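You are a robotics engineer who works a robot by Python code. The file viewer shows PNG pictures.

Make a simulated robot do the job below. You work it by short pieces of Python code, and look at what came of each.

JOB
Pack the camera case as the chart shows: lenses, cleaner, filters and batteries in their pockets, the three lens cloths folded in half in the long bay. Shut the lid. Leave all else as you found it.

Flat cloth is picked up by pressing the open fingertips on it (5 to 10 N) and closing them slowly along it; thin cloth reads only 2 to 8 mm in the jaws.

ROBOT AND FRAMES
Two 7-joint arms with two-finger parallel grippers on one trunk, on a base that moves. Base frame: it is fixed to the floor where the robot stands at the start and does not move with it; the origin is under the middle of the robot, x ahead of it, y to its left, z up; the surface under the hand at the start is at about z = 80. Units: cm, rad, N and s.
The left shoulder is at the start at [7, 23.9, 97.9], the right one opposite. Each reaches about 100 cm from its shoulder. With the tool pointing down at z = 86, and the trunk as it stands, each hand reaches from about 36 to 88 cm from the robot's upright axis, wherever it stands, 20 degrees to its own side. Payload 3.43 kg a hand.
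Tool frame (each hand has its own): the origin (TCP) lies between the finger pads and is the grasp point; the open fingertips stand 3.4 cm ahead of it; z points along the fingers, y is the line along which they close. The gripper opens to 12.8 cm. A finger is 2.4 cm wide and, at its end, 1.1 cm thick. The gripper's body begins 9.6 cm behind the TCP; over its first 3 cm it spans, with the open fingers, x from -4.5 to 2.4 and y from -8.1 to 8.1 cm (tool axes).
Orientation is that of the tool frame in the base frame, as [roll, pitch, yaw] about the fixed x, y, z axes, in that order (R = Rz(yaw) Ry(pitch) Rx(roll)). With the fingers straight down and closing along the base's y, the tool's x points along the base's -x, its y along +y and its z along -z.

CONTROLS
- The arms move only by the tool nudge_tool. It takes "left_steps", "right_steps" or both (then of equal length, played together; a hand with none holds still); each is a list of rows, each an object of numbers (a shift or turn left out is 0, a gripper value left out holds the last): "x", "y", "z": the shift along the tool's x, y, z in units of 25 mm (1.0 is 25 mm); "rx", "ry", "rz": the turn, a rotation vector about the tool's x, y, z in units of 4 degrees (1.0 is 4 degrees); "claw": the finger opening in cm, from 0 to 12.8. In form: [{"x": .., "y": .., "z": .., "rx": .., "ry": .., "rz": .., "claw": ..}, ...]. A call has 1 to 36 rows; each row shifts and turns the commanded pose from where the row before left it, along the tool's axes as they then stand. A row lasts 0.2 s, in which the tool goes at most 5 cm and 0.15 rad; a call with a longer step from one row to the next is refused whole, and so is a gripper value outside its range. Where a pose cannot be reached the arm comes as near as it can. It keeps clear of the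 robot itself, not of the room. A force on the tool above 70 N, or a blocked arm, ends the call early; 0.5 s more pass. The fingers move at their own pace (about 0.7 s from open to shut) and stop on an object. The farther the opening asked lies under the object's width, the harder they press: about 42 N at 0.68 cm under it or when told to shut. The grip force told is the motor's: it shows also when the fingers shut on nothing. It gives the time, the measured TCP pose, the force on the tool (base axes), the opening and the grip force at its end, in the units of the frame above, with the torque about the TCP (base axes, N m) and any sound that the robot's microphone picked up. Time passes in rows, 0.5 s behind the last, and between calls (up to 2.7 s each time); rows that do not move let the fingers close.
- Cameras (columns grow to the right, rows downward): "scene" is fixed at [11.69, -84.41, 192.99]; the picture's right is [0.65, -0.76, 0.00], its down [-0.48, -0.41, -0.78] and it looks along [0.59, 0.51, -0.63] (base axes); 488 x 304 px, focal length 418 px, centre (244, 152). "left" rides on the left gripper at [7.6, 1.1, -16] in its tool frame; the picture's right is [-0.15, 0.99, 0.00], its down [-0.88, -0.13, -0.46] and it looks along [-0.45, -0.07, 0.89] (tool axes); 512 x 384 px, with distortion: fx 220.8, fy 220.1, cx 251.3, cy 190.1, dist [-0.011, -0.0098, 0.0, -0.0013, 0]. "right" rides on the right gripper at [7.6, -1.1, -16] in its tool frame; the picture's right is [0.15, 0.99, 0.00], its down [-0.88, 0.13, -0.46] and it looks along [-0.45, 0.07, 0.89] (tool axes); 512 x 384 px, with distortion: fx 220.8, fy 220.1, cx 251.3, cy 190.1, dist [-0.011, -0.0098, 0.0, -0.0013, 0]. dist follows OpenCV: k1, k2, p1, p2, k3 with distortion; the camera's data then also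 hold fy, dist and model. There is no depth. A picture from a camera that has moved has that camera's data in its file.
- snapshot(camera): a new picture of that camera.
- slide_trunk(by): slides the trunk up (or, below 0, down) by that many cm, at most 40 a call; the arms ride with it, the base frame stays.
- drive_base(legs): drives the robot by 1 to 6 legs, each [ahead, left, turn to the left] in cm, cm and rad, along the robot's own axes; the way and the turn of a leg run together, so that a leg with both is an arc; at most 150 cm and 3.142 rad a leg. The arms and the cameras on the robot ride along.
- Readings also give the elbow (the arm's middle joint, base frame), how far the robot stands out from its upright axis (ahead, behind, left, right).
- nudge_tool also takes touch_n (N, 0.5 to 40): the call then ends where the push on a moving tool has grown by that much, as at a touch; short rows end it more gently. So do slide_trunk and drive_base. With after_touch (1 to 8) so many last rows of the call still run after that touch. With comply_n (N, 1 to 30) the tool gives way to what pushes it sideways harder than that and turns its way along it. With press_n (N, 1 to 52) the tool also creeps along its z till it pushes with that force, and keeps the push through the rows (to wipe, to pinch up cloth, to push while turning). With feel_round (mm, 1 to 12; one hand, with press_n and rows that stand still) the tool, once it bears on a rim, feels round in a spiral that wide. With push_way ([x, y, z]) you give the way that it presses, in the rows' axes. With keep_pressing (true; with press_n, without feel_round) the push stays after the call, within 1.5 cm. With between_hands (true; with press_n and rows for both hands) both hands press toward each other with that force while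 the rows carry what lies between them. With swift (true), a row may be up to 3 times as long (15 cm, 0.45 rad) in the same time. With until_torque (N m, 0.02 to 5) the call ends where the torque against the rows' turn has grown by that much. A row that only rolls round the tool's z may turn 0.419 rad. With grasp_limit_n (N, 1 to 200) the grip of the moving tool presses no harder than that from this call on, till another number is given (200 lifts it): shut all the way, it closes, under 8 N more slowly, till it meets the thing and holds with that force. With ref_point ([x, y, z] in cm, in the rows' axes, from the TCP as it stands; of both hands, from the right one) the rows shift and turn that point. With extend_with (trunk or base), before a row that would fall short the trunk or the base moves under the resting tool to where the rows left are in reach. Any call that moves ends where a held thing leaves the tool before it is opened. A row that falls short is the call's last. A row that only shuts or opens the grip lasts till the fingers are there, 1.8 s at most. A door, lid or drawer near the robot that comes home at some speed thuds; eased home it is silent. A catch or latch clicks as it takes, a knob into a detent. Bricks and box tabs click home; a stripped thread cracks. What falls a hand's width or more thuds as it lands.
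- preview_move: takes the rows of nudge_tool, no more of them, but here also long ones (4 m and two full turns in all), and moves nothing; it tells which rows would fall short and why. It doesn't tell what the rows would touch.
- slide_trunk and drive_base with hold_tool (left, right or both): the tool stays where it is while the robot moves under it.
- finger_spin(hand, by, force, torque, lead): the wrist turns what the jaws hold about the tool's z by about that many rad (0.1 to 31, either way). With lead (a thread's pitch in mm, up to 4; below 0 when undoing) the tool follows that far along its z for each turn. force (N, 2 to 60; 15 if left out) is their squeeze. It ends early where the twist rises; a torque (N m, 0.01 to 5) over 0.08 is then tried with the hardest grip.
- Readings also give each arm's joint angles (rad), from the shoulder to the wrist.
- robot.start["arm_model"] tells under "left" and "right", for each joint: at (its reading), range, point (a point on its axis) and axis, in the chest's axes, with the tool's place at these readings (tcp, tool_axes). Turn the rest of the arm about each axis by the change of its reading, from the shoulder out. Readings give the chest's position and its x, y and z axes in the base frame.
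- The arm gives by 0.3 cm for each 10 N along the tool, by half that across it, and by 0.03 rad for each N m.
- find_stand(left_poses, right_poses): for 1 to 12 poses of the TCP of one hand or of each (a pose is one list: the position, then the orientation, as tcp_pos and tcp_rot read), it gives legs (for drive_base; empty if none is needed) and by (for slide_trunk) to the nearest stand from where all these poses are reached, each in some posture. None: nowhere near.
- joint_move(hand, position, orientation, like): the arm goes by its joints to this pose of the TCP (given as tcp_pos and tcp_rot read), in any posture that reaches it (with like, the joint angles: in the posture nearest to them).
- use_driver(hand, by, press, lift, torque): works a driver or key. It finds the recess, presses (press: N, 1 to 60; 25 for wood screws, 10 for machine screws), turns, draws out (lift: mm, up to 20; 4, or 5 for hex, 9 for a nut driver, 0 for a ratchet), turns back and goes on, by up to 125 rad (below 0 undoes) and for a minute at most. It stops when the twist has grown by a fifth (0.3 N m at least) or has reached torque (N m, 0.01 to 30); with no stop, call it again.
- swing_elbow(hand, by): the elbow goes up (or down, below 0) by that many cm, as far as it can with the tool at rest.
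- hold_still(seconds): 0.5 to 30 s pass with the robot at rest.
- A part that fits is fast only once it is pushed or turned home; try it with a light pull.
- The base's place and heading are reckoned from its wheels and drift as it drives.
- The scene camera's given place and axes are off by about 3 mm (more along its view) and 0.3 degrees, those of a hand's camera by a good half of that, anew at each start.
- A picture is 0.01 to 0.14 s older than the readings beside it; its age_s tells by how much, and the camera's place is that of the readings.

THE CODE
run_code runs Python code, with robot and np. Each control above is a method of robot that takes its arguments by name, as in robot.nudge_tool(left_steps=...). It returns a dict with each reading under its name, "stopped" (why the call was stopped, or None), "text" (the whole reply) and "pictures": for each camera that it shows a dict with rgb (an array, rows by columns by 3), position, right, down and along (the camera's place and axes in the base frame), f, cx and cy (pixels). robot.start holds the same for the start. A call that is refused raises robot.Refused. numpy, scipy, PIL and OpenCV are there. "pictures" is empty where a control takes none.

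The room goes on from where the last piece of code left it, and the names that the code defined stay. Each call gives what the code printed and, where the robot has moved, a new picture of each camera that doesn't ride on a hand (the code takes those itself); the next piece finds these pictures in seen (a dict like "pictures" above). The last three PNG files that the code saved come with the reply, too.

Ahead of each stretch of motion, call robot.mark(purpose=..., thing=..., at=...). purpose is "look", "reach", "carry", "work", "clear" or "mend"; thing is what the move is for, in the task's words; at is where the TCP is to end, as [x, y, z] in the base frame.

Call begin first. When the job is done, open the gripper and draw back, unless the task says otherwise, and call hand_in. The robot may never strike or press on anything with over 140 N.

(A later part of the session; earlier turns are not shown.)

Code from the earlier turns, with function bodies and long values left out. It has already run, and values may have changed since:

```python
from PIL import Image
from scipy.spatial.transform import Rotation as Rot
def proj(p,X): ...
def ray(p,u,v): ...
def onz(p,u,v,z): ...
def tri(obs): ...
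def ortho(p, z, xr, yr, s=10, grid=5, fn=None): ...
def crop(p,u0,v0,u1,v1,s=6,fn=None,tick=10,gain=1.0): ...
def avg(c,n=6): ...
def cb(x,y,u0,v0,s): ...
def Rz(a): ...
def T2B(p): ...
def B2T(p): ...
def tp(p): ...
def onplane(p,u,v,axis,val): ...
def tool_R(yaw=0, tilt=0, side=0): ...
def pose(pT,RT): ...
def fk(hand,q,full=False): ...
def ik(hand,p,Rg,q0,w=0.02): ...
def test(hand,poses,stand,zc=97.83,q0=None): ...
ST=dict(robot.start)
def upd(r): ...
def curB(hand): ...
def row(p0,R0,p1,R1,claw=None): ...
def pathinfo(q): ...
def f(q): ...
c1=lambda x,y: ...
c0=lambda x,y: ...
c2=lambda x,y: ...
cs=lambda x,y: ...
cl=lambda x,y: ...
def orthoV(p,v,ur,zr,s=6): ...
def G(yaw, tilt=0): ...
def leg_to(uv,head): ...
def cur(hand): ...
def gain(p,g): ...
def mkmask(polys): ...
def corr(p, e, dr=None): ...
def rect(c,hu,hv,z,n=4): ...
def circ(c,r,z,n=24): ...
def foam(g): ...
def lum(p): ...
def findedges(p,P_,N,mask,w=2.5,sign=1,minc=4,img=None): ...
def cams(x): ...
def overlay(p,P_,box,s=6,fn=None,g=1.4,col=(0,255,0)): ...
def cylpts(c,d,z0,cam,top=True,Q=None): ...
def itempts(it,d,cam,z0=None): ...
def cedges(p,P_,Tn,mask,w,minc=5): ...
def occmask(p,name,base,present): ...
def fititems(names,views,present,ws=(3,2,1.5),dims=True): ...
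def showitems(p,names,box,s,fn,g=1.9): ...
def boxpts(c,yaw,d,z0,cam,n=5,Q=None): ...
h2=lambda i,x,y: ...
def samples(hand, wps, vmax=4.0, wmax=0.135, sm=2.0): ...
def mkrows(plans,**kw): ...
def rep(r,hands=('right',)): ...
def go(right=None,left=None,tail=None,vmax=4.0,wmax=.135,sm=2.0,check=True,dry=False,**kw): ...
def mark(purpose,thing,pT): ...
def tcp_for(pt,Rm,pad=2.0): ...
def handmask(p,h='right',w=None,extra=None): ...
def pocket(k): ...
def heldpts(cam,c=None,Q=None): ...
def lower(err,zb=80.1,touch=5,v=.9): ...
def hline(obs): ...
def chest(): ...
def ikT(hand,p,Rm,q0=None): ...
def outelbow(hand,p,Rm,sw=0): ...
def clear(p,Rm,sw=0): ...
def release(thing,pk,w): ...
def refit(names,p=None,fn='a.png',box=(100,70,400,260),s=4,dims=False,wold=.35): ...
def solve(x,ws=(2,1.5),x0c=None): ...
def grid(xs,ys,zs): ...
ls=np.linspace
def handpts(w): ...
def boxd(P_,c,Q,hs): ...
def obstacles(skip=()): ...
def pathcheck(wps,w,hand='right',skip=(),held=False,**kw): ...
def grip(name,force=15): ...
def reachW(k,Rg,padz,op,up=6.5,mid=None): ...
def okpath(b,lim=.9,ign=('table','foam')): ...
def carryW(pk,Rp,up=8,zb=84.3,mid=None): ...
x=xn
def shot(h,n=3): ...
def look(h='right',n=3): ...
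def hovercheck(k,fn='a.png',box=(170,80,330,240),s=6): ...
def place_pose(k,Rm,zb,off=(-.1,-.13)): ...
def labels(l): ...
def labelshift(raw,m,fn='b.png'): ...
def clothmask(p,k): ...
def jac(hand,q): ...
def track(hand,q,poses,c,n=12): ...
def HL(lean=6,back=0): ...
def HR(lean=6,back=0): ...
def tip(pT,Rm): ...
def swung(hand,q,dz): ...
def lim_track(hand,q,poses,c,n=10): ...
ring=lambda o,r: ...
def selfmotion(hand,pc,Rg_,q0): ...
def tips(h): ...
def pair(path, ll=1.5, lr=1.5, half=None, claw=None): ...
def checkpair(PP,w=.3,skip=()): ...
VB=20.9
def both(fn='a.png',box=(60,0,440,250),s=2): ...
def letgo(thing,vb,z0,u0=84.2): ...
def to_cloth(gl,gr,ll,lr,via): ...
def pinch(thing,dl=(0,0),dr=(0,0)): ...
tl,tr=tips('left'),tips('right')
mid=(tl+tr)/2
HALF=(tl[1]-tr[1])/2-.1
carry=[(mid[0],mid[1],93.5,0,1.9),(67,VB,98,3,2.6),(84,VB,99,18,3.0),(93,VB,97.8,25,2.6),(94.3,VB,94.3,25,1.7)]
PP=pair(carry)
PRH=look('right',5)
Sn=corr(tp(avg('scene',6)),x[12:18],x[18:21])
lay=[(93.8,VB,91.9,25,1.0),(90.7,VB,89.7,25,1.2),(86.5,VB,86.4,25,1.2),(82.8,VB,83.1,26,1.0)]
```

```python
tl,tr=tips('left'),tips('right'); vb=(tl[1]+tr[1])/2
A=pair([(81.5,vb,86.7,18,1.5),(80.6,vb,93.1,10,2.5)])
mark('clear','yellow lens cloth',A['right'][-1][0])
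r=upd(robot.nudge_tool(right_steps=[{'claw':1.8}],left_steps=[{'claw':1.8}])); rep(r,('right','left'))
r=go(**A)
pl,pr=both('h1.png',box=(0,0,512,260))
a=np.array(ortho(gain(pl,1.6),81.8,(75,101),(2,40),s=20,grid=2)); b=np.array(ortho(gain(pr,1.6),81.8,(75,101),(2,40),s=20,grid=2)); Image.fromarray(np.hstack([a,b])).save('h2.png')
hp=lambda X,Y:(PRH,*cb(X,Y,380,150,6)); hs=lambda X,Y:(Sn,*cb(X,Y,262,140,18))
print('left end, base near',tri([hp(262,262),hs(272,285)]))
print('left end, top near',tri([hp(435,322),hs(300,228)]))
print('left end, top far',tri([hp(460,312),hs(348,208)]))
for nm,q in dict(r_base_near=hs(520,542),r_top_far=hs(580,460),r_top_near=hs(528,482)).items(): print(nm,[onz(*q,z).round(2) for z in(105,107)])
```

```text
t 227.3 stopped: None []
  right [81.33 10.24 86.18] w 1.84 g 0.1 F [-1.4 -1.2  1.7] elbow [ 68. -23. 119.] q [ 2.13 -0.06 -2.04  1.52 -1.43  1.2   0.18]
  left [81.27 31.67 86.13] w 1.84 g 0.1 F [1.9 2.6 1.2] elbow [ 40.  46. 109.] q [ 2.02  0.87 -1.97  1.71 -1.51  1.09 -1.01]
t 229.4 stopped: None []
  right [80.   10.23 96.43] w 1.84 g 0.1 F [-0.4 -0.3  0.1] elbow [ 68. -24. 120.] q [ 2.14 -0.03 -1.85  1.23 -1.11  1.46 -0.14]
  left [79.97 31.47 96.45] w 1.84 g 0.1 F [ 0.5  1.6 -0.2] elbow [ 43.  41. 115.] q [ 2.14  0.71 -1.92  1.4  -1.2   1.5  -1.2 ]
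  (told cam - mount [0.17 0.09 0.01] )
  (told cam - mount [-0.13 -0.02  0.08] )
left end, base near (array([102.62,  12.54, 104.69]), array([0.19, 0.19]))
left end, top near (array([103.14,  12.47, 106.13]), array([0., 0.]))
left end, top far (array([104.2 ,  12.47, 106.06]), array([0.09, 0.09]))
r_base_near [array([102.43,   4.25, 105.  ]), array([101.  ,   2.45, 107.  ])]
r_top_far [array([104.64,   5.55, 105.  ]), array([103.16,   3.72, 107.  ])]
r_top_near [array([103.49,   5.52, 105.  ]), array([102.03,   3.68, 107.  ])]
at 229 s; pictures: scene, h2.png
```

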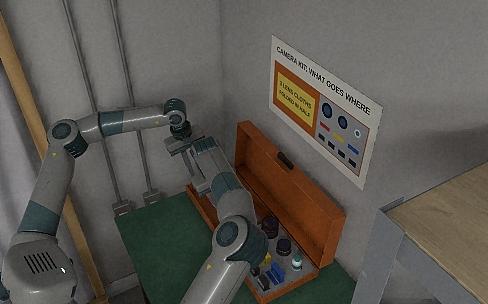

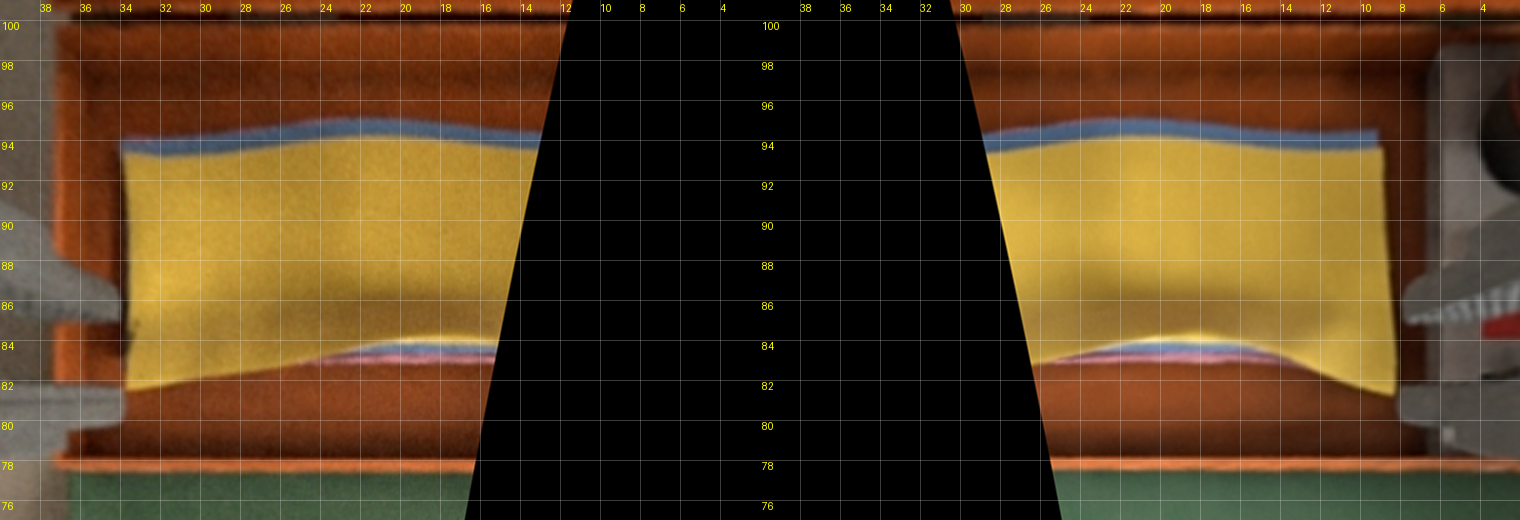

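```python
pt,Rm=cur('right')
W=[([66,-2,97.5],HR(0,4),None),([52,-15,97],HR(0,0),6.0)]
at,T_,_=samples('right',W); c,Q=chest(); poses=[at(t)[:2] for t in ls(0,T_,8)[1:]]
qq,els=lim_track('right',ST['right_joint angles'],[(Q.T@(p-c),Q.T@Rm_) for p,Rm_ in poses],np.zeros(3),n=3); els=els@Q.T+c; print(els[2::3].round(0).tolist())
up=np.hypot(np.maximum(67.9-els[:,0],0),np.maximum(els[:,1]+55.4,0)).min(); print(up); assert up>10.5
mark('clear','lens cloths',W[-1][0]); r=go(right=W)
Sn=corr(tp(avg('scene',6)),x[12:18],x[18:21]); crop(Sn,180,160,290,250,10,'h1.png',gain=1.7,tick=5)
```

```text
right [61.  9. -1.] q [ 2.16  0.02 -1.84  1.33 -1.1   1.45 -0.09] elbow [ 43. -22.  23.] err 0.0
    right [56.  6. -0.] q [ 2.21  0.12 -1.82  1.55 -1.05  1.44  0.02] elbow [ 42. -26.  25.] err 0.0
    right [50.  3.  0.] q [ 2.26  0.21 -1.79  1.75 -1.    1.42  0.13] elbow [ 40. -29.  27.] err 0.0
    right [44. -0.  0.] q [ 2.31  0.29 -1.76  1.94 -0.95  1.39  0.22] elbow [ 38. -33.  28.] err 0.0
    right [38. -3. -0.] q [ 2.36  0.37 -1.73  2.12 -0.89  1.35  0.31] elbow [ 36. -36.  29.] err 0.0
    right [32. -6. -0.] q [ 2.41  0.44 -1.68  2.28 -0.82  1.31  0.39] elbow [ 34. -39.  30.] err 0.0
    right [30. -7. -0.] q [ 2.43  0.47 -1.66  2.34 -0.79  1.3   0.42] elbow [ 33. -40.  30.] err 0.0
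[[68.0, -25.0, 121.0], [68.0, -30.0, 123.0], [67.0, -34.0, 124.0], [67.0, -38.0, 125.0], [65.0, -41.0, 126.0], [64.0, -45.0, 127.0], [63.0, -46.0, 127.0]]
10.352503366355219
Traceback (most recent call last):
  File "code83", line 6, in <module>
    up=np.hypot(np.maximum(67.9-els[:,0],0),np.maximum(els[:,1]+55.4,0)).min(); print(up); assert up>10.5
                                                                                                  ^^^^^^^
AssertionError
at 229 s; pictures: none, as the robot has not moved
```

```python
W=[([66,-1,97.5],HR(0,4),None),([51,-12.5,97],HR(0,0),None)]
mark('clear','lens cloths',W[-1][0]); r=go(right=W)
Sn=corr(tp(avg('scene',6)),x[12:18],x[18:21]); crop(Sn,180,160,290,250,10,'h1.png',gain=1.7,tick=5)
pl=look('left',4); crop(pl,100,0,330,220,4,'h2.png',gain=1.5)
```

```text
t 233.1 stopped: None []
  right [ 50.89 -12.35  96.88] w 1.84 g 0.1 F [ 0.7 -0.6  0.2] elbow [ 63. -43. 129.] q [ 2.44  0.38 -1.66  2.31 -0.78  1.25  0.45]
  (told cam - mount [-0.16 -0.01  0.07] )
at 233 s; pictures: scene, h1.png, h2.png
```

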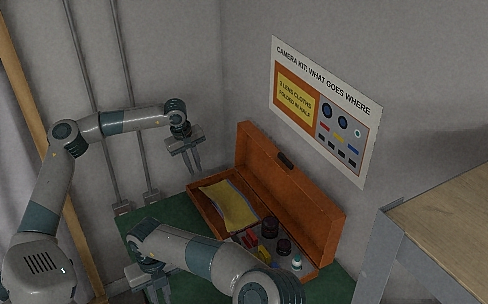

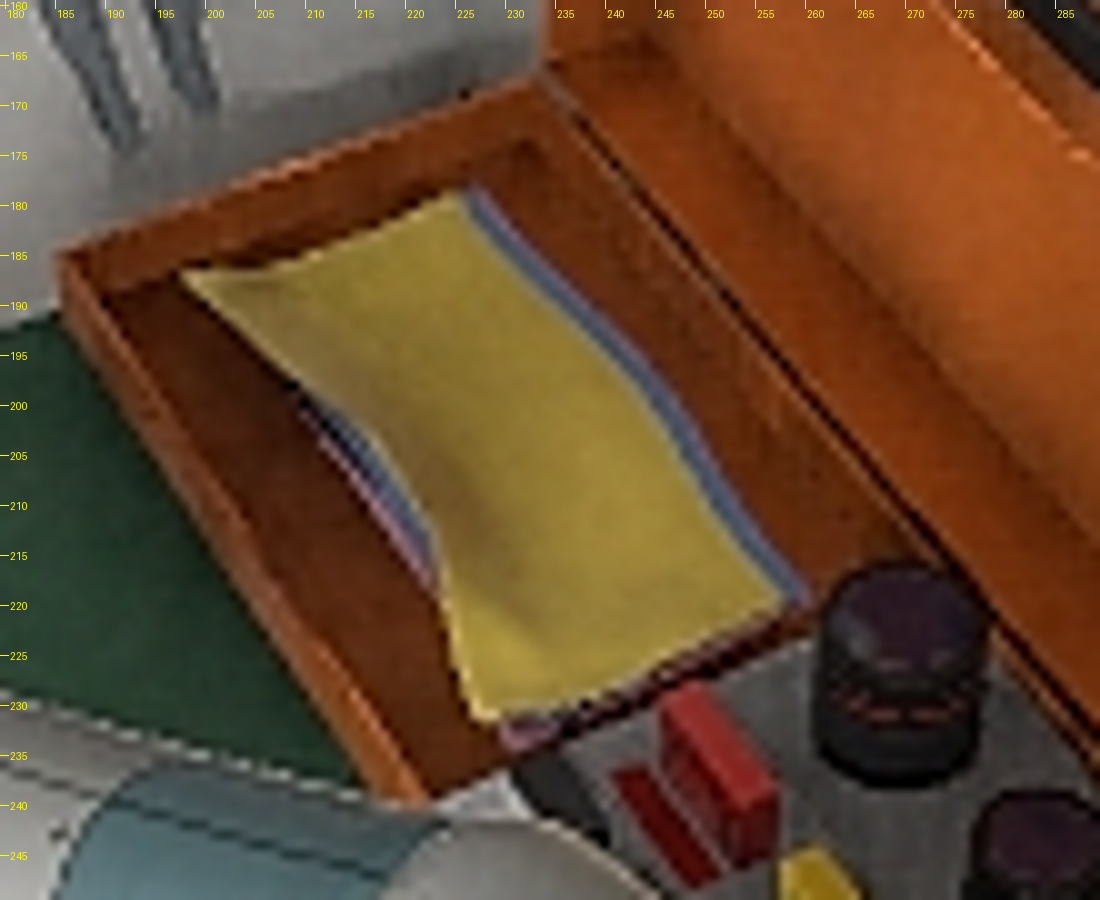

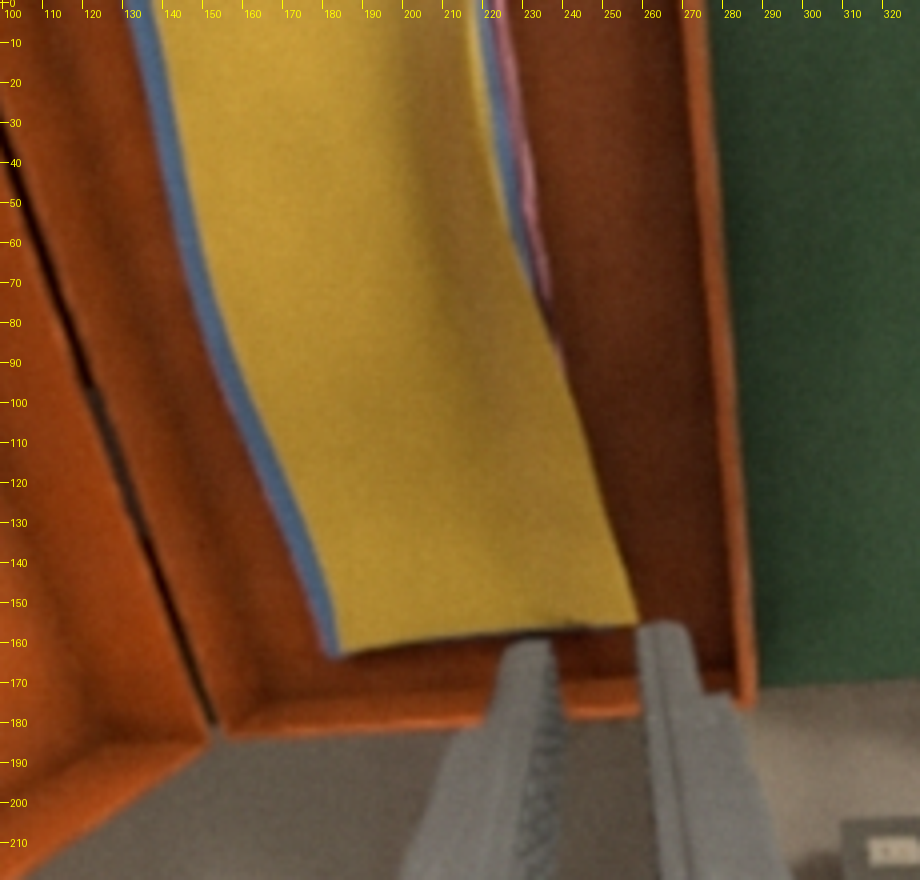

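```python
cL=np.array([(638,625),(595,475),(555,345),(515,245),(485,135),(468,0)],float)
tt=ls(0,5,200); cLd=np.stack([np.interp(tt,range(6),cL[:,i]) for i in(0,1)],1)
for q in[(182,272),(245,332),(305,388),(380,440),(428,525),(445,610)]:
    best=min((tri([(Sn,*cb(*q,180,160,10)),(pl,*cb(*c_,100,0,4))]) for c_ in cLd),key=lambda a:a[1][0]); print(q,best)
print('far left corner',tri([(Sn,*cb(460,190,180,160,10)),(pl,*cb(343,654,100,0,4))]))
```

```text
(182, 272) (array([81.14, 31.63, 85.01]), array([0.01, 0.01]))
(245, 332) (array([81.71, 27.34, 85.26]), array([0., 0.]))
(305, 388) (array([82.36, 23.7 , 85.21]), array([0., 0.]))
(380, 440) (array([82.24, 17.28, 88.31]), array([0.01, 0.01]))
(428, 525) (array([83.32, 16.14, 84.48]), array([0.07, 0.07]))
(445, 610) (array([85.52, 19.47, 75.67]), array([0., 0.]))
far left corner (array([94.  , 34.2 , 81.07]), array([0.18, 0.18]))
at 233 s; pictures: none, as the robot has not moved
```

```python
a=np.array(ortho(gain(pl,1.6),81.2,(77,99),(4,40),s=22,grid=2)); b=np.array(ortho(gain(Sn,1.8),81.2,(77,99),(4,40),s=22,grid=2)); Image.fromarray(np.hstack([a,b])).save('h2.png')
print(pl['position'],Sn['position'])
```

```text
[ 75.87289362  24.30421144 112.20572594] [ 39.57956544 -75.27049942 192.94366341]
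at 233 s; pictures: h2.png
```

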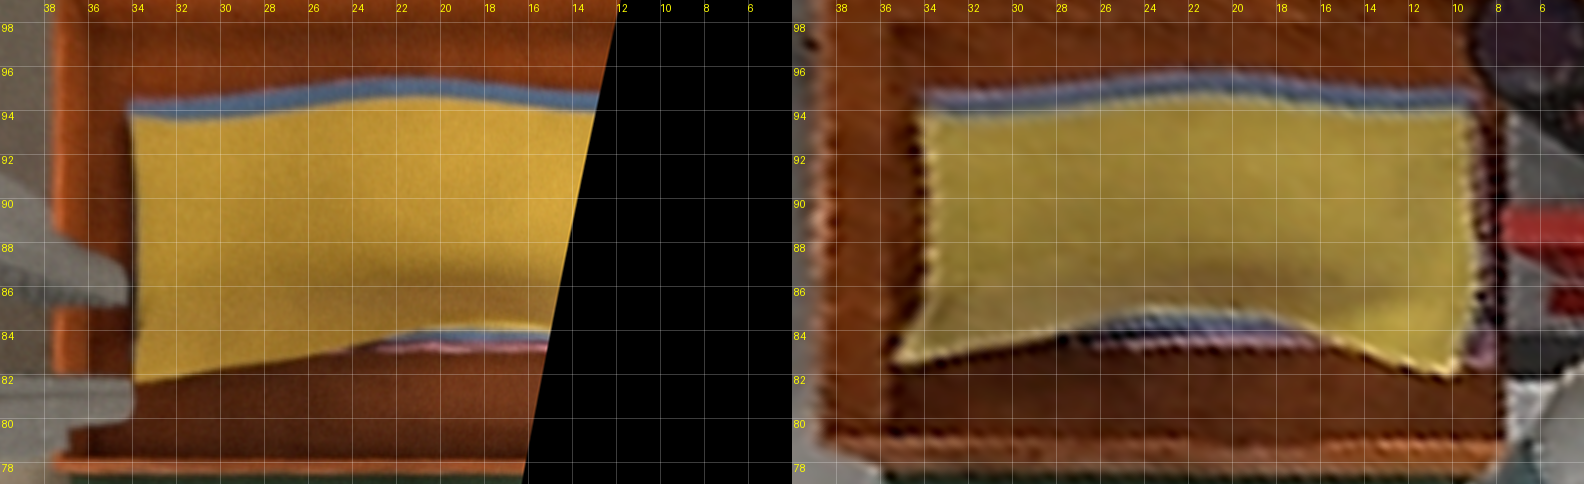

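```python
def HT(lean): return Rot.from_euler('y',-np.radians(lean)).as_matrix()@G(180,0)   # closing along v, camera on the far side
Rm=HT(0)
W=[(tip([84.5,23,91],G(150,0)),G(150,0),4.0),(tip([85.6,19,86.2],Rm),Rm,4.0,2.0)]
pathcheck(W,1.8,hand='left')
mark('work','lens cloths',tip([84.3,19,81.6],Rm))
r=go(left=W)
pl=look('left',3); crop(pl,60,0,440,250,3,'h1.png',gain=1.4)
r=go(left=[(tip([84.8,19,83.6],Rm),Rm,None,1.0),(tip([84.1,19,81.3],Rm),Rm,None,.6)],sm=1,touch_n=4); print(tips('left'))
pl=look('left',3); crop(pl,60,0,440,250,3,'h2.png',gain=1.4)
```

```text
nearest: [('lidtop', (4.1, np.float64(0.95))), ('table', (6.2, np.float64(0.98))), ('front', (6.4, np.float64(0.9))), ('lidback', (8.7, np.float64(1.0))), ('lside', (8.9, np.float64(0.0))), ('foam', (10.1, np.float64(1.0))), ('red', (10.9, np.float64(1.0)))]
t 236.4 stopped: None []
  left [85.66 18.96 89.67] w 3.95 g 0.1 F [0.4 0.5 0.1] elbow [ 53.  30. 116.] q [ 2.09  0.35 -2.13  1.22 -0.99  1.42  0.42]
  (told cam - mount [ 0.06 -0.15  0.09] )
t 239.0 stopped: stopped in row 8 (left hand): the force on the tool changed by as much as was asked; the commanded pose now lies on the row's line, as far along as the tool got []
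  left [84.46 18.97 85.79] w 3.95 g 0.0 F [ 1.1 -1.3  2.1] elbow [ 53.  31. 115.] q [ 2.07  0.38 -2.17  1.31 -1.01  1.35  0.46]
[84.444715   18.96946851 82.39002748]
  (told cam - mount [ 0.03 -0.11  0.07] )
at 239 s; pictures: scene, h1.png, h2.png
```

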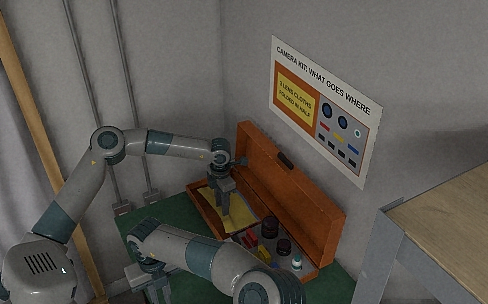

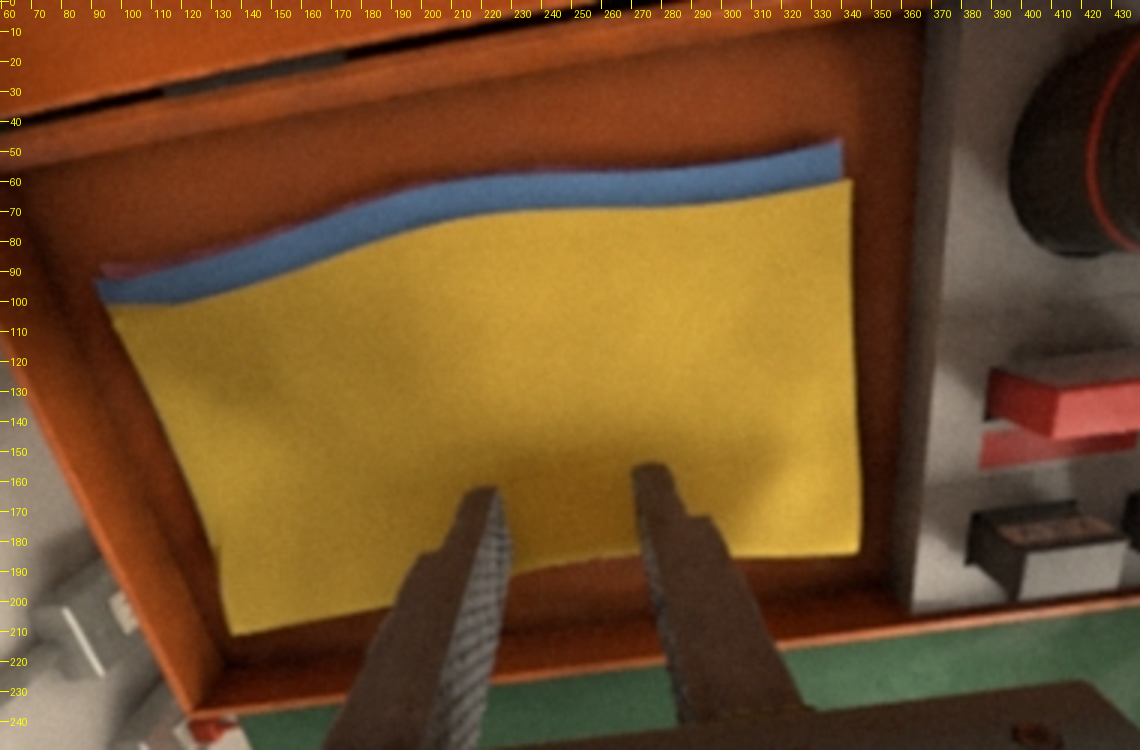

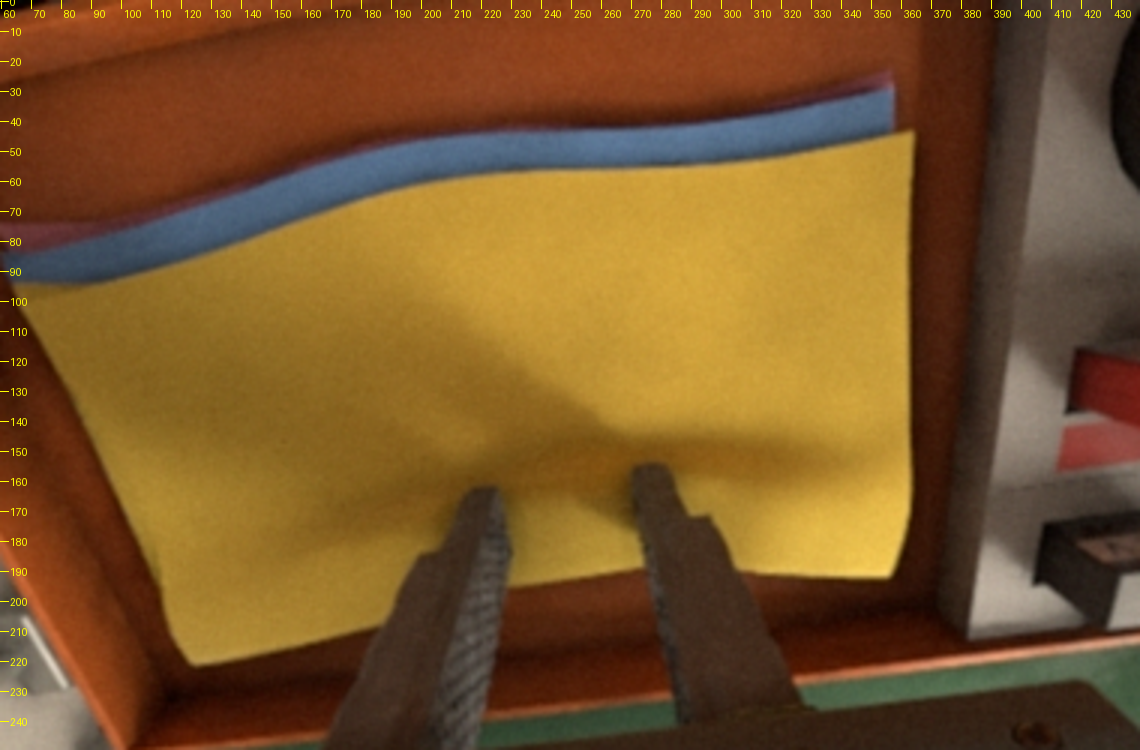

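```python
r=go(left=[(tip([83.8,19,81.3],Rm),Rm,None,.4)],sm=1,touch_n=7); print(tips('left'))
pl=look('left',3); crop(pl,60,0,440,250,3,'h2.png',gain=1.4)
```

```text
t 240.5 stopped: stopped in row 5 (left hand): the force on the tool changed by as much as was asked; the commanded pose now lies on the row's line, as far along as the tool got []
  left [84.2  18.99 85.57] w 3.95 g 0.1 F [ 0.1  0.3 -1. ] elbow [ 53.  31. 115.] q [ 2.07  0.38 -2.17  1.33 -1.02  1.34  0.47]
[84.18168276 18.9989274  82.17003151]
  (told cam - mount [ 0.04 -0.14  0.06] )
at 240 s; pictures: scene, h2.png
```

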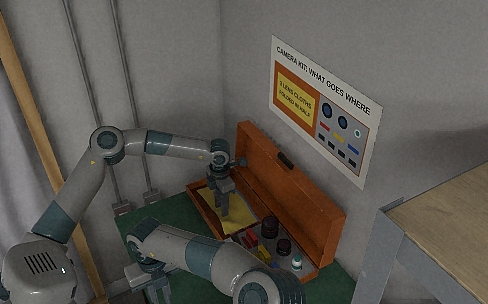

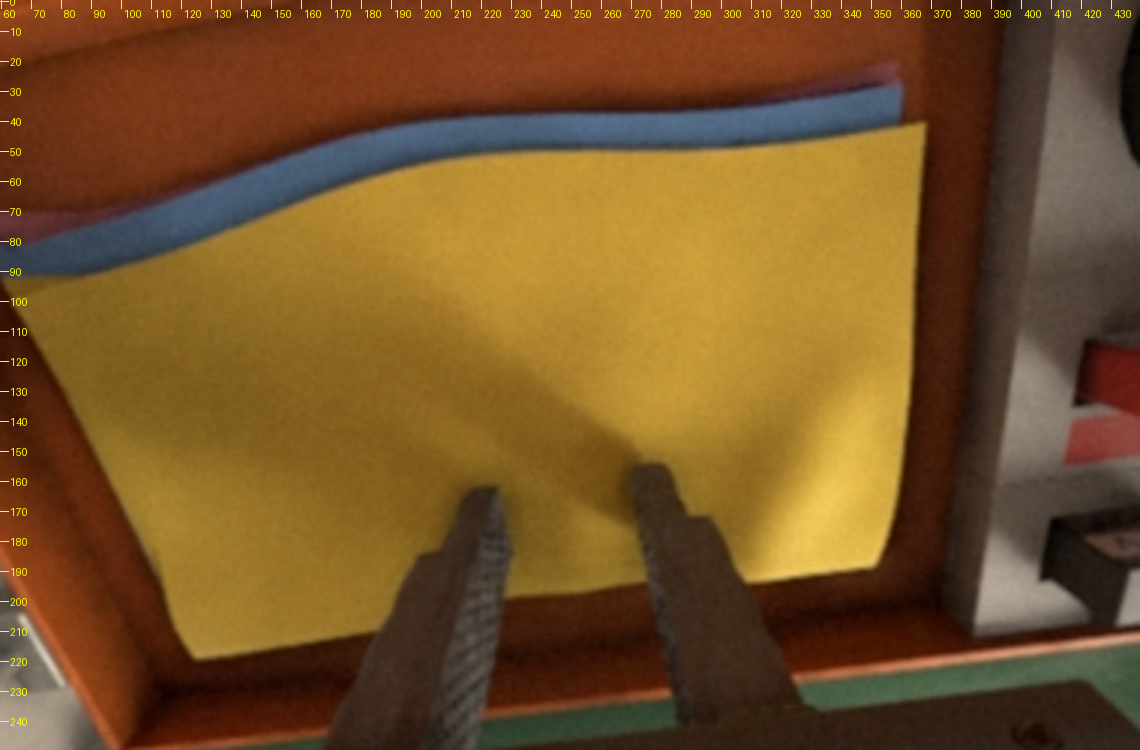

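```python
mark('clear','lens cloths',tip([85,17,93],HT(4)))
r=go(left=[(tip([84.2,19,86],Rm),Rm,None,1.8),(tip([85,17,93],HT(4)),HT(4),None,2.6)])
pl=look('left',4); Sn=corr(tp(avg('scene',6)),x[12:18],x[18:21])
crop(pl,60,0,512,250,3,'h1.png',gain=1.4)
a=np.array(ortho(gain(pl,1.5),81.2,(77,99),(4,40),s=22,grid=2)); b=np.array(ortho(gain(Sn,1.8),81.2,(77,99),(4,40),s=22,grid=2)); Image.fromarray(np.hstack([a,b])).save('h2.png')
```

```text
t 242.4 stopped: None []
  left [84.72 17.07 96.37] w 3.95 g 0.1 F [ 0.3  0.6 -0.5] elbow [ 51.  30. 120.] q [ 2.19  0.36 -2.09  1.26 -0.98  1.45  0.47]
  (told cam - mount [ 0.05 -0.17  0.08] )
at 242 s; pictures: scene, h1.png, h2.png
```

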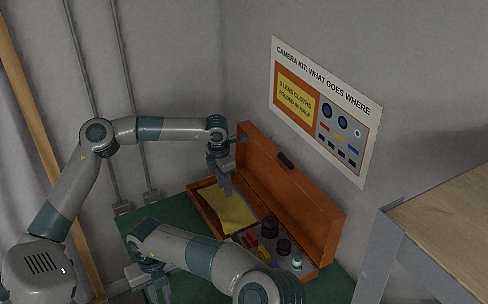

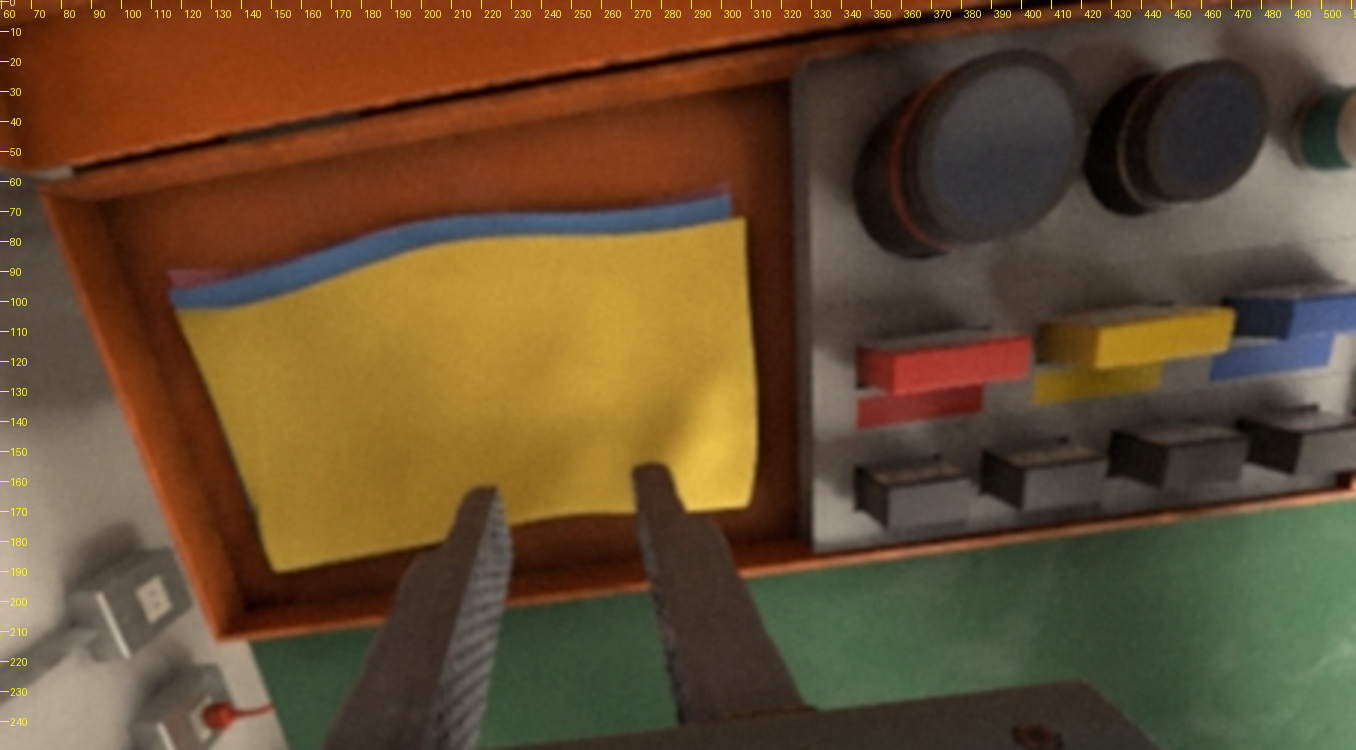

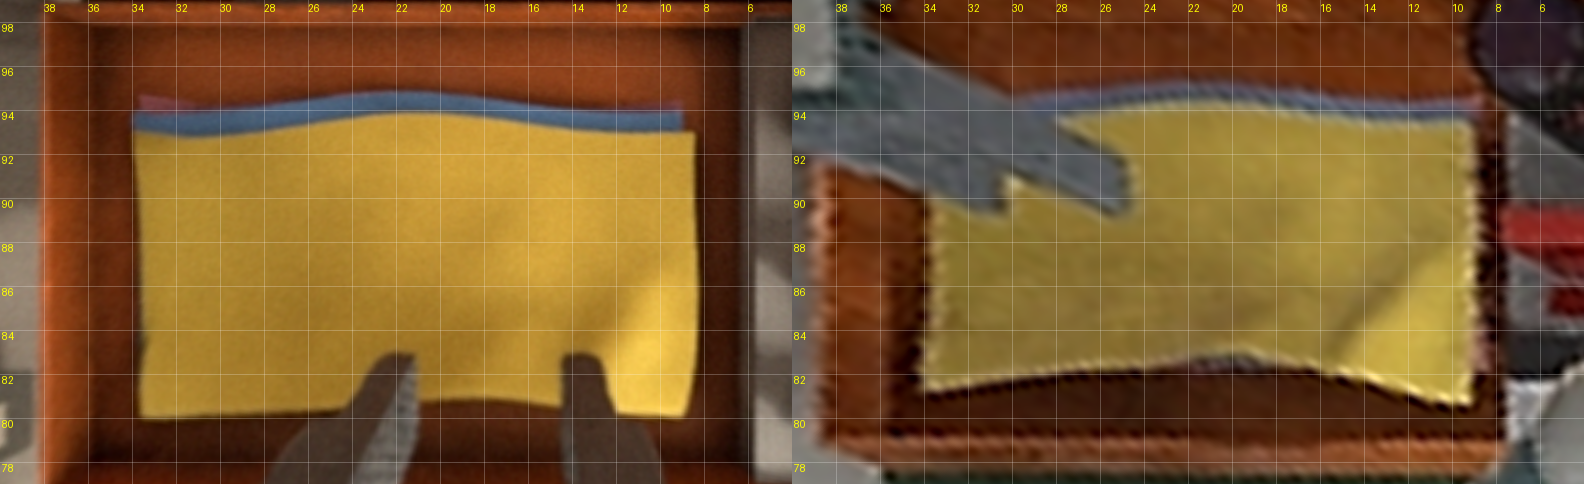

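```python
for q in[(215,138),(358,117),(600,68),(900,14)]: print('hinge',onz(pl,*cb(*q,60,0,3),84.1).round(2))
print('front rim outer',onz(pl,*cb(600,597,60,0,3),84.1).round(2),pl['position'].round(1))
for q in[(540,73),(800,393),(740,333)]: print('scene hinge',onz(Sn,*cb(*q,180,160,10),84.1).round(2))
HINGE=np.array([98.4,8.5,84.15]); PIV=np.array([103.55,8.5,105.7]); PT=np.array([-.5,0,2.85])   # pivot in the tool frame
def lidpose(a,lean,hinge=None,piv=None):
    hinge=HINGE if hinge is None else hinge; piv=PIV if piv is None else piv
    p=hinge+Rot.from_euler('y',-np.radians(a)).as_matrix()@(piv-hinge); Rm=HT(lean); return p-Rm@PT,Rm
L0_=35
gp,Rg=lidpose(0,L0_); print('low corner',(gp+Rg@[-1.2,0,3.4]).round(2),(gp+Rg@[1.2,0,3.4]).round(2))
pre=gp-2.5*Rg[:,2]
W=[(tip([93,11,106],HT(24)),HT(24),10.4),(pre,Rg,10.4,2.4)]
pathcheck(W,4,hand='left'); go(left=W,dry=True)
arc=[lidpose(a,L0_+(85-L0_)*a/94.6) for a in ls(0,94.6,9)]
c,Q=chest(); qq,els=lim_track('left',ST['left_joint angles'],[(Q.T@(p-c),Q.T@Rm_) for p,Rm_ in [w[:2] for w in W]+arc],np.zeros(3),n=4); els=els@Q.T+c; print(els[3::4].round(0).tolist())
p0,R0=cur('left'); rows=[]
for p,Rm_ in [w[:2] for w in W]+arc: rows.append(row(p0,R0,p,Rm_)); p0,R0=p,Rm_
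print(robot.preview_move(left_steps=rows)['text'])
```

```text
hinge [98.48 28.57 84.1 ]
hinge [98.28 23.05 84.1 ]
hinge [98.44 14.   84.1 ]
hinge [98.59  3.26 84.1 ]
front rim outer [77.52 16.82 84.1 ] [ 91.   15.8 113. ]
scene hinge [98.71 35.84 84.1 ]
scene hinge [98.34 15.48 84.1 ]
scene hinge [98.04 19.25 84.1 ]
low corner [103.29   8.5  104.85] [105.26   8.5  106.22]
  nearest: [('lidtop', (1.7, np.float64(0.81))), ('wall', (3.5, np.float64(1.0))), ('lidback', (3.6, np.float64(0.98))), ('big', (9.7, np.float64(0.08))), ('red', (9.7, np.float64(0.0))), ('C', (9.8, np.float64(0.0))), ('front', (10.3, np.float64(0.0)))]
10 rows: every row is in reach
    left [75.  8. 12.] q [ 2.28  0.22 -2.01  1.07 -1.05  1.33  0.49] elbow [40. 31. 27.] err 0.0
    left [83.  3. 13.] q [ 2.18  0.06 -2.    0.76 -1.11  1.2   0.39] elbow [43. 24. 24.] err 0.0
    left [85.  2. 11.] q [ 2.14  0.04 -2.01  0.72 -1.12  1.18  0.38] elbow [43. 23. 22.] err 0.0
    left [80.  4. 12.] q [ 2.28  0.21 -2.07  1.19 -1.24  0.98  0.66] elbow [40. 30. 27.] err 0.0
    left [75.  5. 11.] q [ 2.4   0.31 -2.16  1.52 -1.42  0.81  0.95] elbow [36. 34. 30.] err 0.0
    left [71.  6.  9.] q [ 2.5   0.37 -2.25  1.8  -1.72  0.7   1.31] elbow [33. 37. 32.] err 0.0
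    left [67.  7.  7.] q [ 2.51  0.44 -2.25  2.05 -2.1   0.77  1.68] elbow [32. 40. 31.] err 0.0
    left [63.  8.  4.] q [ 2.44  0.5  -2.22  2.26 -2.42  0.96  1.93] elbow [33. 43. 28.] err 0.0
    left [61.  9.  0.] q [ 2.32  0.53 -2.22  2.42 -2.7   1.2   2.1 ] elbow [36. 43. 25.] err 0.0
    left [58. 10. -4.] q [ 2.03  0.59 -1.94  2.44 -2.79  1.42  1.9 ] elbow [41. 45. 15.] err 4.6
    left [57. 10. -9.] q [ 2.03  0.48 -1.91  2.44 -2.79  1.56  1.95] elbow [42. 41. 17.] err 12.3
[[51.0, 24.0, 124.0], [56.0, 18.0, 121.0], [57.0, 17.0, 120.0], [52.0, 24.0, 124.0], [47.0, 27.0, 127.0], [43.0, 28.0, 129.0], [41.0, 31.0, 129.0], [42.0, 34.0, 126.0], [44.0, 35.0, 122.0], [48.0, 39.0, 113.0], [51.0, 35.0, 114.0]]
left hand would fall short: row 10, 11 (row 10: joint 4, 5 at its end (1 is at the shoulder); short by 1.2 cm and 0.035 rad; the last pose is in reach with the trunk moved by 5.0 cm; with extend_with the robot looks for a place from which the rows are in reach)
at 242 s; pictures: scene
```

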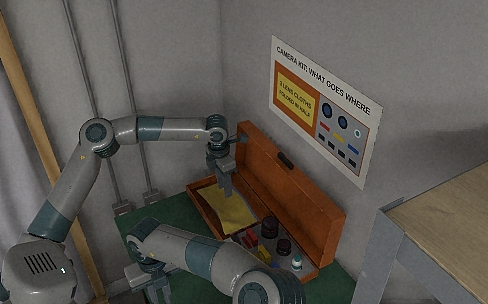

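```python
for dz,l0,l1 in[(14,28,80),(14,28,72),(0,35,62),(20,27,78)]:
    c,Q=chest(); c=c+[0,0,dz]; gp,Rg=lidpose(0,l0)
    seq=[(gp-2.5*Rg[:,2],Rg)]+[lidpose(a,l0+(l1-l0)*a/94.6) for a in ls(0,94.6,7)]; print('dz',dz,l0,l1)
    qq,els=lim_track('left',ST['left_joint angles'],[(Q.T@(p-c),Q.T@Rm_) for p,Rm_ in seq],np.zeros(3),n=5); els=els@Q.T+c; print('   ',els[4::5].round(0).tolist())
    p0,R0=cur('left'); rows=[]
    for p,Rm_ in seq: rows.append(row(p0,R0,p-[0,0,dz],Rm_)); p0,R0=p-[0,0,dz],Rm_
    print('   ',robot.preview_move(left_steps=rows)['text'])
```

```text
dz 14 28 80
    left [84.  3. -1.] q [ 2.05  0.08 -2.06  0.89 -1.15  1.12  0.47] elbow [45. 25. 18.] err 0.0
    left [85.  2. -3.] q [ 2.01  0.06 -2.07  0.85 -1.15  1.1   0.45] elbow [46. 24. 17.] err 0.0
    left [79.  4. -2.] q [ 2.19  0.24 -2.19  1.4  -1.37  0.82  0.86] elbow [42. 31. 23.] err 0.0
    left [73.  6. -4.] q [ 2.33  0.31 -2.32  1.79 -1.8   0.66  1.39] elbow [38. 35. 27.] err 0.0
    left [67.  7. -7.] q [ 2.28  0.42 -2.29  2.11 -2.33  0.84  1.85] elbow [38. 39. 25.] err 0.0
    left [ 63.   8. -11.] q [ 2.13  0.48 -2.27  2.33 -2.73  1.15  2.09] elbow [41. 42. 19.] err 0.0
    left [ 59.   9. -17.] q [ 1.7   0.64 -1.76  2.44 -2.79  1.49  1.69] elbow [43. 47.  4.] err 7.6
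    left [ 57.  10. -23.] q [ 1.75  0.57 -1.71  2.44 -2.79  1.57  1.72] elbow [44. 44.  7.] err 18.9
    [[59.0, 20.0, 130.0], [59.0, 19.0, 128.0], [54.0, 25.0, 134.0], [49.0, 28.0, 138.0], [48.0, 32.0, 136.0], [50.0, 35.0, 131.0], [50.0, 41.0, 116.0], [52.0, 38.0, 118.0]]
    left hand would fall short: row 7, 8 (row 7: joint 5 at its end (1 is at the shoulder); short by 3.7 cm and 0.087 rad; another posture of the arm reaches the last pose; with extend_with the robot looks for a place from which the rows are in reach)
dz 14 28 72
    left [84.  3. -1.] q [ 2.05  0.08 -2.06  0.89 -1.15  1.12  0.47] elbow [45. 25. 18.] err 0.0
    left [85.  2. -3.] q [ 2.01  0.06 -2.07  0.85 -1.15  1.1   0.45] elbow [46. 24. 17.] err 0.0
    left [79.  4. -2.] q [ 2.18  0.23 -2.17  1.37 -1.34  0.85  0.82] elbow [42. 31. 23.] err 0.0
    left [73.  6. -4.] q [ 2.32  0.31 -2.3   1.75 -1.68  0.68  1.28] elbow [39. 35. 27.] err 0.0
    left [67.  7. -7.] q [ 2.31  0.39 -2.3   2.06 -2.19  0.78  1.76] elbow [38. 38. 26.] err 0.0
    left [ 63.   8. -11.] q [ 2.18  0.47 -2.28  2.29 -2.58  1.05  2.02] elbow [40. 41. 21.] err 0.0
    left [ 59.   9. -16.] q [ 1.81  0.6  -1.98  2.42 -2.79  1.4   1.85] elbow [43. 46.  8.] err 2.6
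    left [ 58.  10. -22.] q [ 1.82  0.48 -1.94  2.44 -2.79  1.56  1.91] elbow [45. 41.  9.] err 12.4
    [[59.0, 20.0, 130.0], [59.0, 19.0, 128.0], [54.0, 25.0, 134.0], [49.0, 28.0, 138.0], [48.0, 31.0, 137.0], [49.0, 34.0, 132.0], [51.0, 39.0, 119.0], [54.0, 36.0, 120.0]]
    left hand would fall short: row 8 (row 8: joint 5 at its end (1 is at the shoulder); short by 6.6 cm and 0.157 rad; another posture of the arm reaches the last pose; with extend_with the robot looks for a place from which the rows are in reach)
dz 0 35 62
    left [83.  3. 13.] q [ 2.18  0.06 -2.    0.76 -1.11  1.2   0.39] elbow [43. 24. 24.] err 0.0
    left [85.  2. 11.] q [ 2.14  0.04 -2.01  0.72 -1.12  1.18  0.38] elbow [43. 23. 22.] err 0.0
    left [79.  4. 12.] q [ 2.29  0.22 -2.07  1.22 -1.22  1.01  0.67] elbow [39. 31. 27.] err 0.0
    left [73.  6. 10.] q [ 2.42  0.34 -2.14  1.58 -1.38  0.87  0.94] elbow [35. 36. 30.] err 0.0
    left [67.  7.  7.] q [ 2.52  0.41 -2.23  1.89 -1.63  0.76  1.27] elbow [32. 39. 32.] err 0.0
    left [63.  8.  3.] q [ 2.53  0.47 -2.26  2.14 -1.99  0.8   1.65] elbow [31. 41. 31.] err 0.0
    left [60.  9. -2.] q [ 2.42  0.51 -2.24  2.35 -2.34  0.97  1.93] elbow [34. 43. 28.] err 0.0
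    left [58. 10. -8.] q [ 2.24  0.51 -2.26  2.44 -2.64  1.17  2.09] elbow [38. 43. 22.] err 1.1
    [[56.0, 18.0, 121.0], [57.0, 17.0, 120.0], [51.0, 24.0, 124.0], [46.0, 28.0, 127.0], [42.0, 30.0, 129.0], [40.0, 32.0, 129.0], [42.0, 34.0, 125.0], [47.0, 35.0, 120.0]]
    every row is in reach
dz 20 27 78
    left [84.  3. -7.] q [ 1.99  0.1  -2.09  0.96 -1.19  1.04  0.52] elbow [46. 25. 16.] err 0.0
    left [85.  2. -9.] q [ 1.95  0.07 -2.1   0.91 -1.19  1.02  0.5 ] elbow [47. 24. 14.] err 0.0
    left [79.  4. -8.] q [ 2.13  0.22 -2.24  1.44 -1.44  0.75  0.94] elbow [44. 31. 21.] err 0.0
    left [ 73.   6. -10.] q [ 2.24  0.29 -2.35  1.82 -1.95  0.65  1.52] elbow [41. 34. 24.] err 0.0
    left [ 67.   7. -13.] q [ 2.16  0.41 -2.3   2.11 -2.45  0.89  1.92] elbow [41. 39. 21.] err 0.0
    left [ 63.   8. -17.] q [ 1.79  0.58 -2.03  2.31 -2.79  1.28  1.84] elbow [43. 45.  7.] err 0.0
    left [ 59.   9. -23.] q [ 1.83  0.5  -1.98  2.44 -2.79  1.52  1.92] elbow [45. 42.  9.] err 10.6
    left [ 57.  10. -29.] q [ 1.96 -0.26 -2.5   2.44 -2.79  1.94  2.93] elbow [45. 11. 13.] err 16.6
    [[59.0, 21.0, 134.0], [60.0, 20.0, 132.0], [55.0, 25.0, 138.0], [51.0, 28.0, 142.0], [51.0, 32.0, 138.0], [51.0, 39.0, 124.0], [53.0, 36.0, 126.0], [62.0, 7.0, 131.0]]
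    left hand would fall short: row 7, 8 (row 7: joint 5 at its end (1 is at the shoulder); short by 5.3 cm and 0.122 rad; another posture of the arm reaches the last pose; with extend_with the robot looks for a place from which the rows are in reach)
at 242 s; pictures: scene
```

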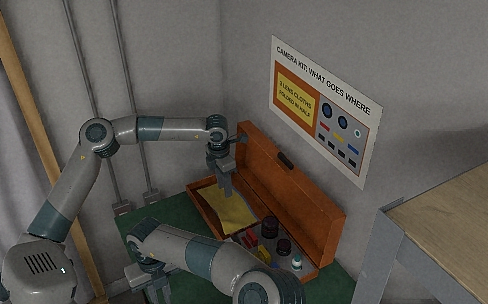

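```python
PT=np.array([0,0,3.0]); PIV=np.array([103.55,8.5,105.85]); L0_,L1_=32,59
gp,Rg=lidpose(0,L0_); pre=gp-2.3*Rg[:,2]+[0,0,.3]
W=[(tip([93,11,106.5],HT(23)),HT(23),10.4),(pre,Rg,10.4,2.2)]
b=pathcheck(W,4,hand='left'); assert okpath(b,1.2)
mark('reach','lid',gp); r=go(left=W)
PL1=look('left',5); crop(PL1,130,100,380,250,5,'h1.png',gain=1.5)
Sn=corr(tp(avg('scene',6)),x[12:18],x[18:21]); crop(Sn,240,120,320,190,12,'h2.png',gain=1.8,tick=5); print(tips('left'),PL1['position'])
```

```text
nearest: [('lidtop', (2.0, np.float64(0.83))), ('wall', (3.7, np.float64(1.0))), ('lidback', (3.9, np.float64(1.0))), ('big', (9.7, np.float64(0.07))), ('red', (9.7, np.float64(0.0))), ('C', (9.8, np.float64(0.0))), ('front', (10.3, np.float64(0.0)))]
t 245.9 stopped: None []
  left [100.7    8.59 110.57] w 10.36 g 0.0 F [0.2 2.1 0.9] elbow [ 56.  17. 121.] q [ 2.17  0.03 -1.99  0.68 -1.09  1.28  0.34]
  (told cam - mount [ 0.05 -0.16  0.1 ] )
[102.50213013   8.60107715 107.68757311] [ 98.56594998   7.19185299 128.21033724]
at 246 s; pictures: scene, h1.png, h2.png
```

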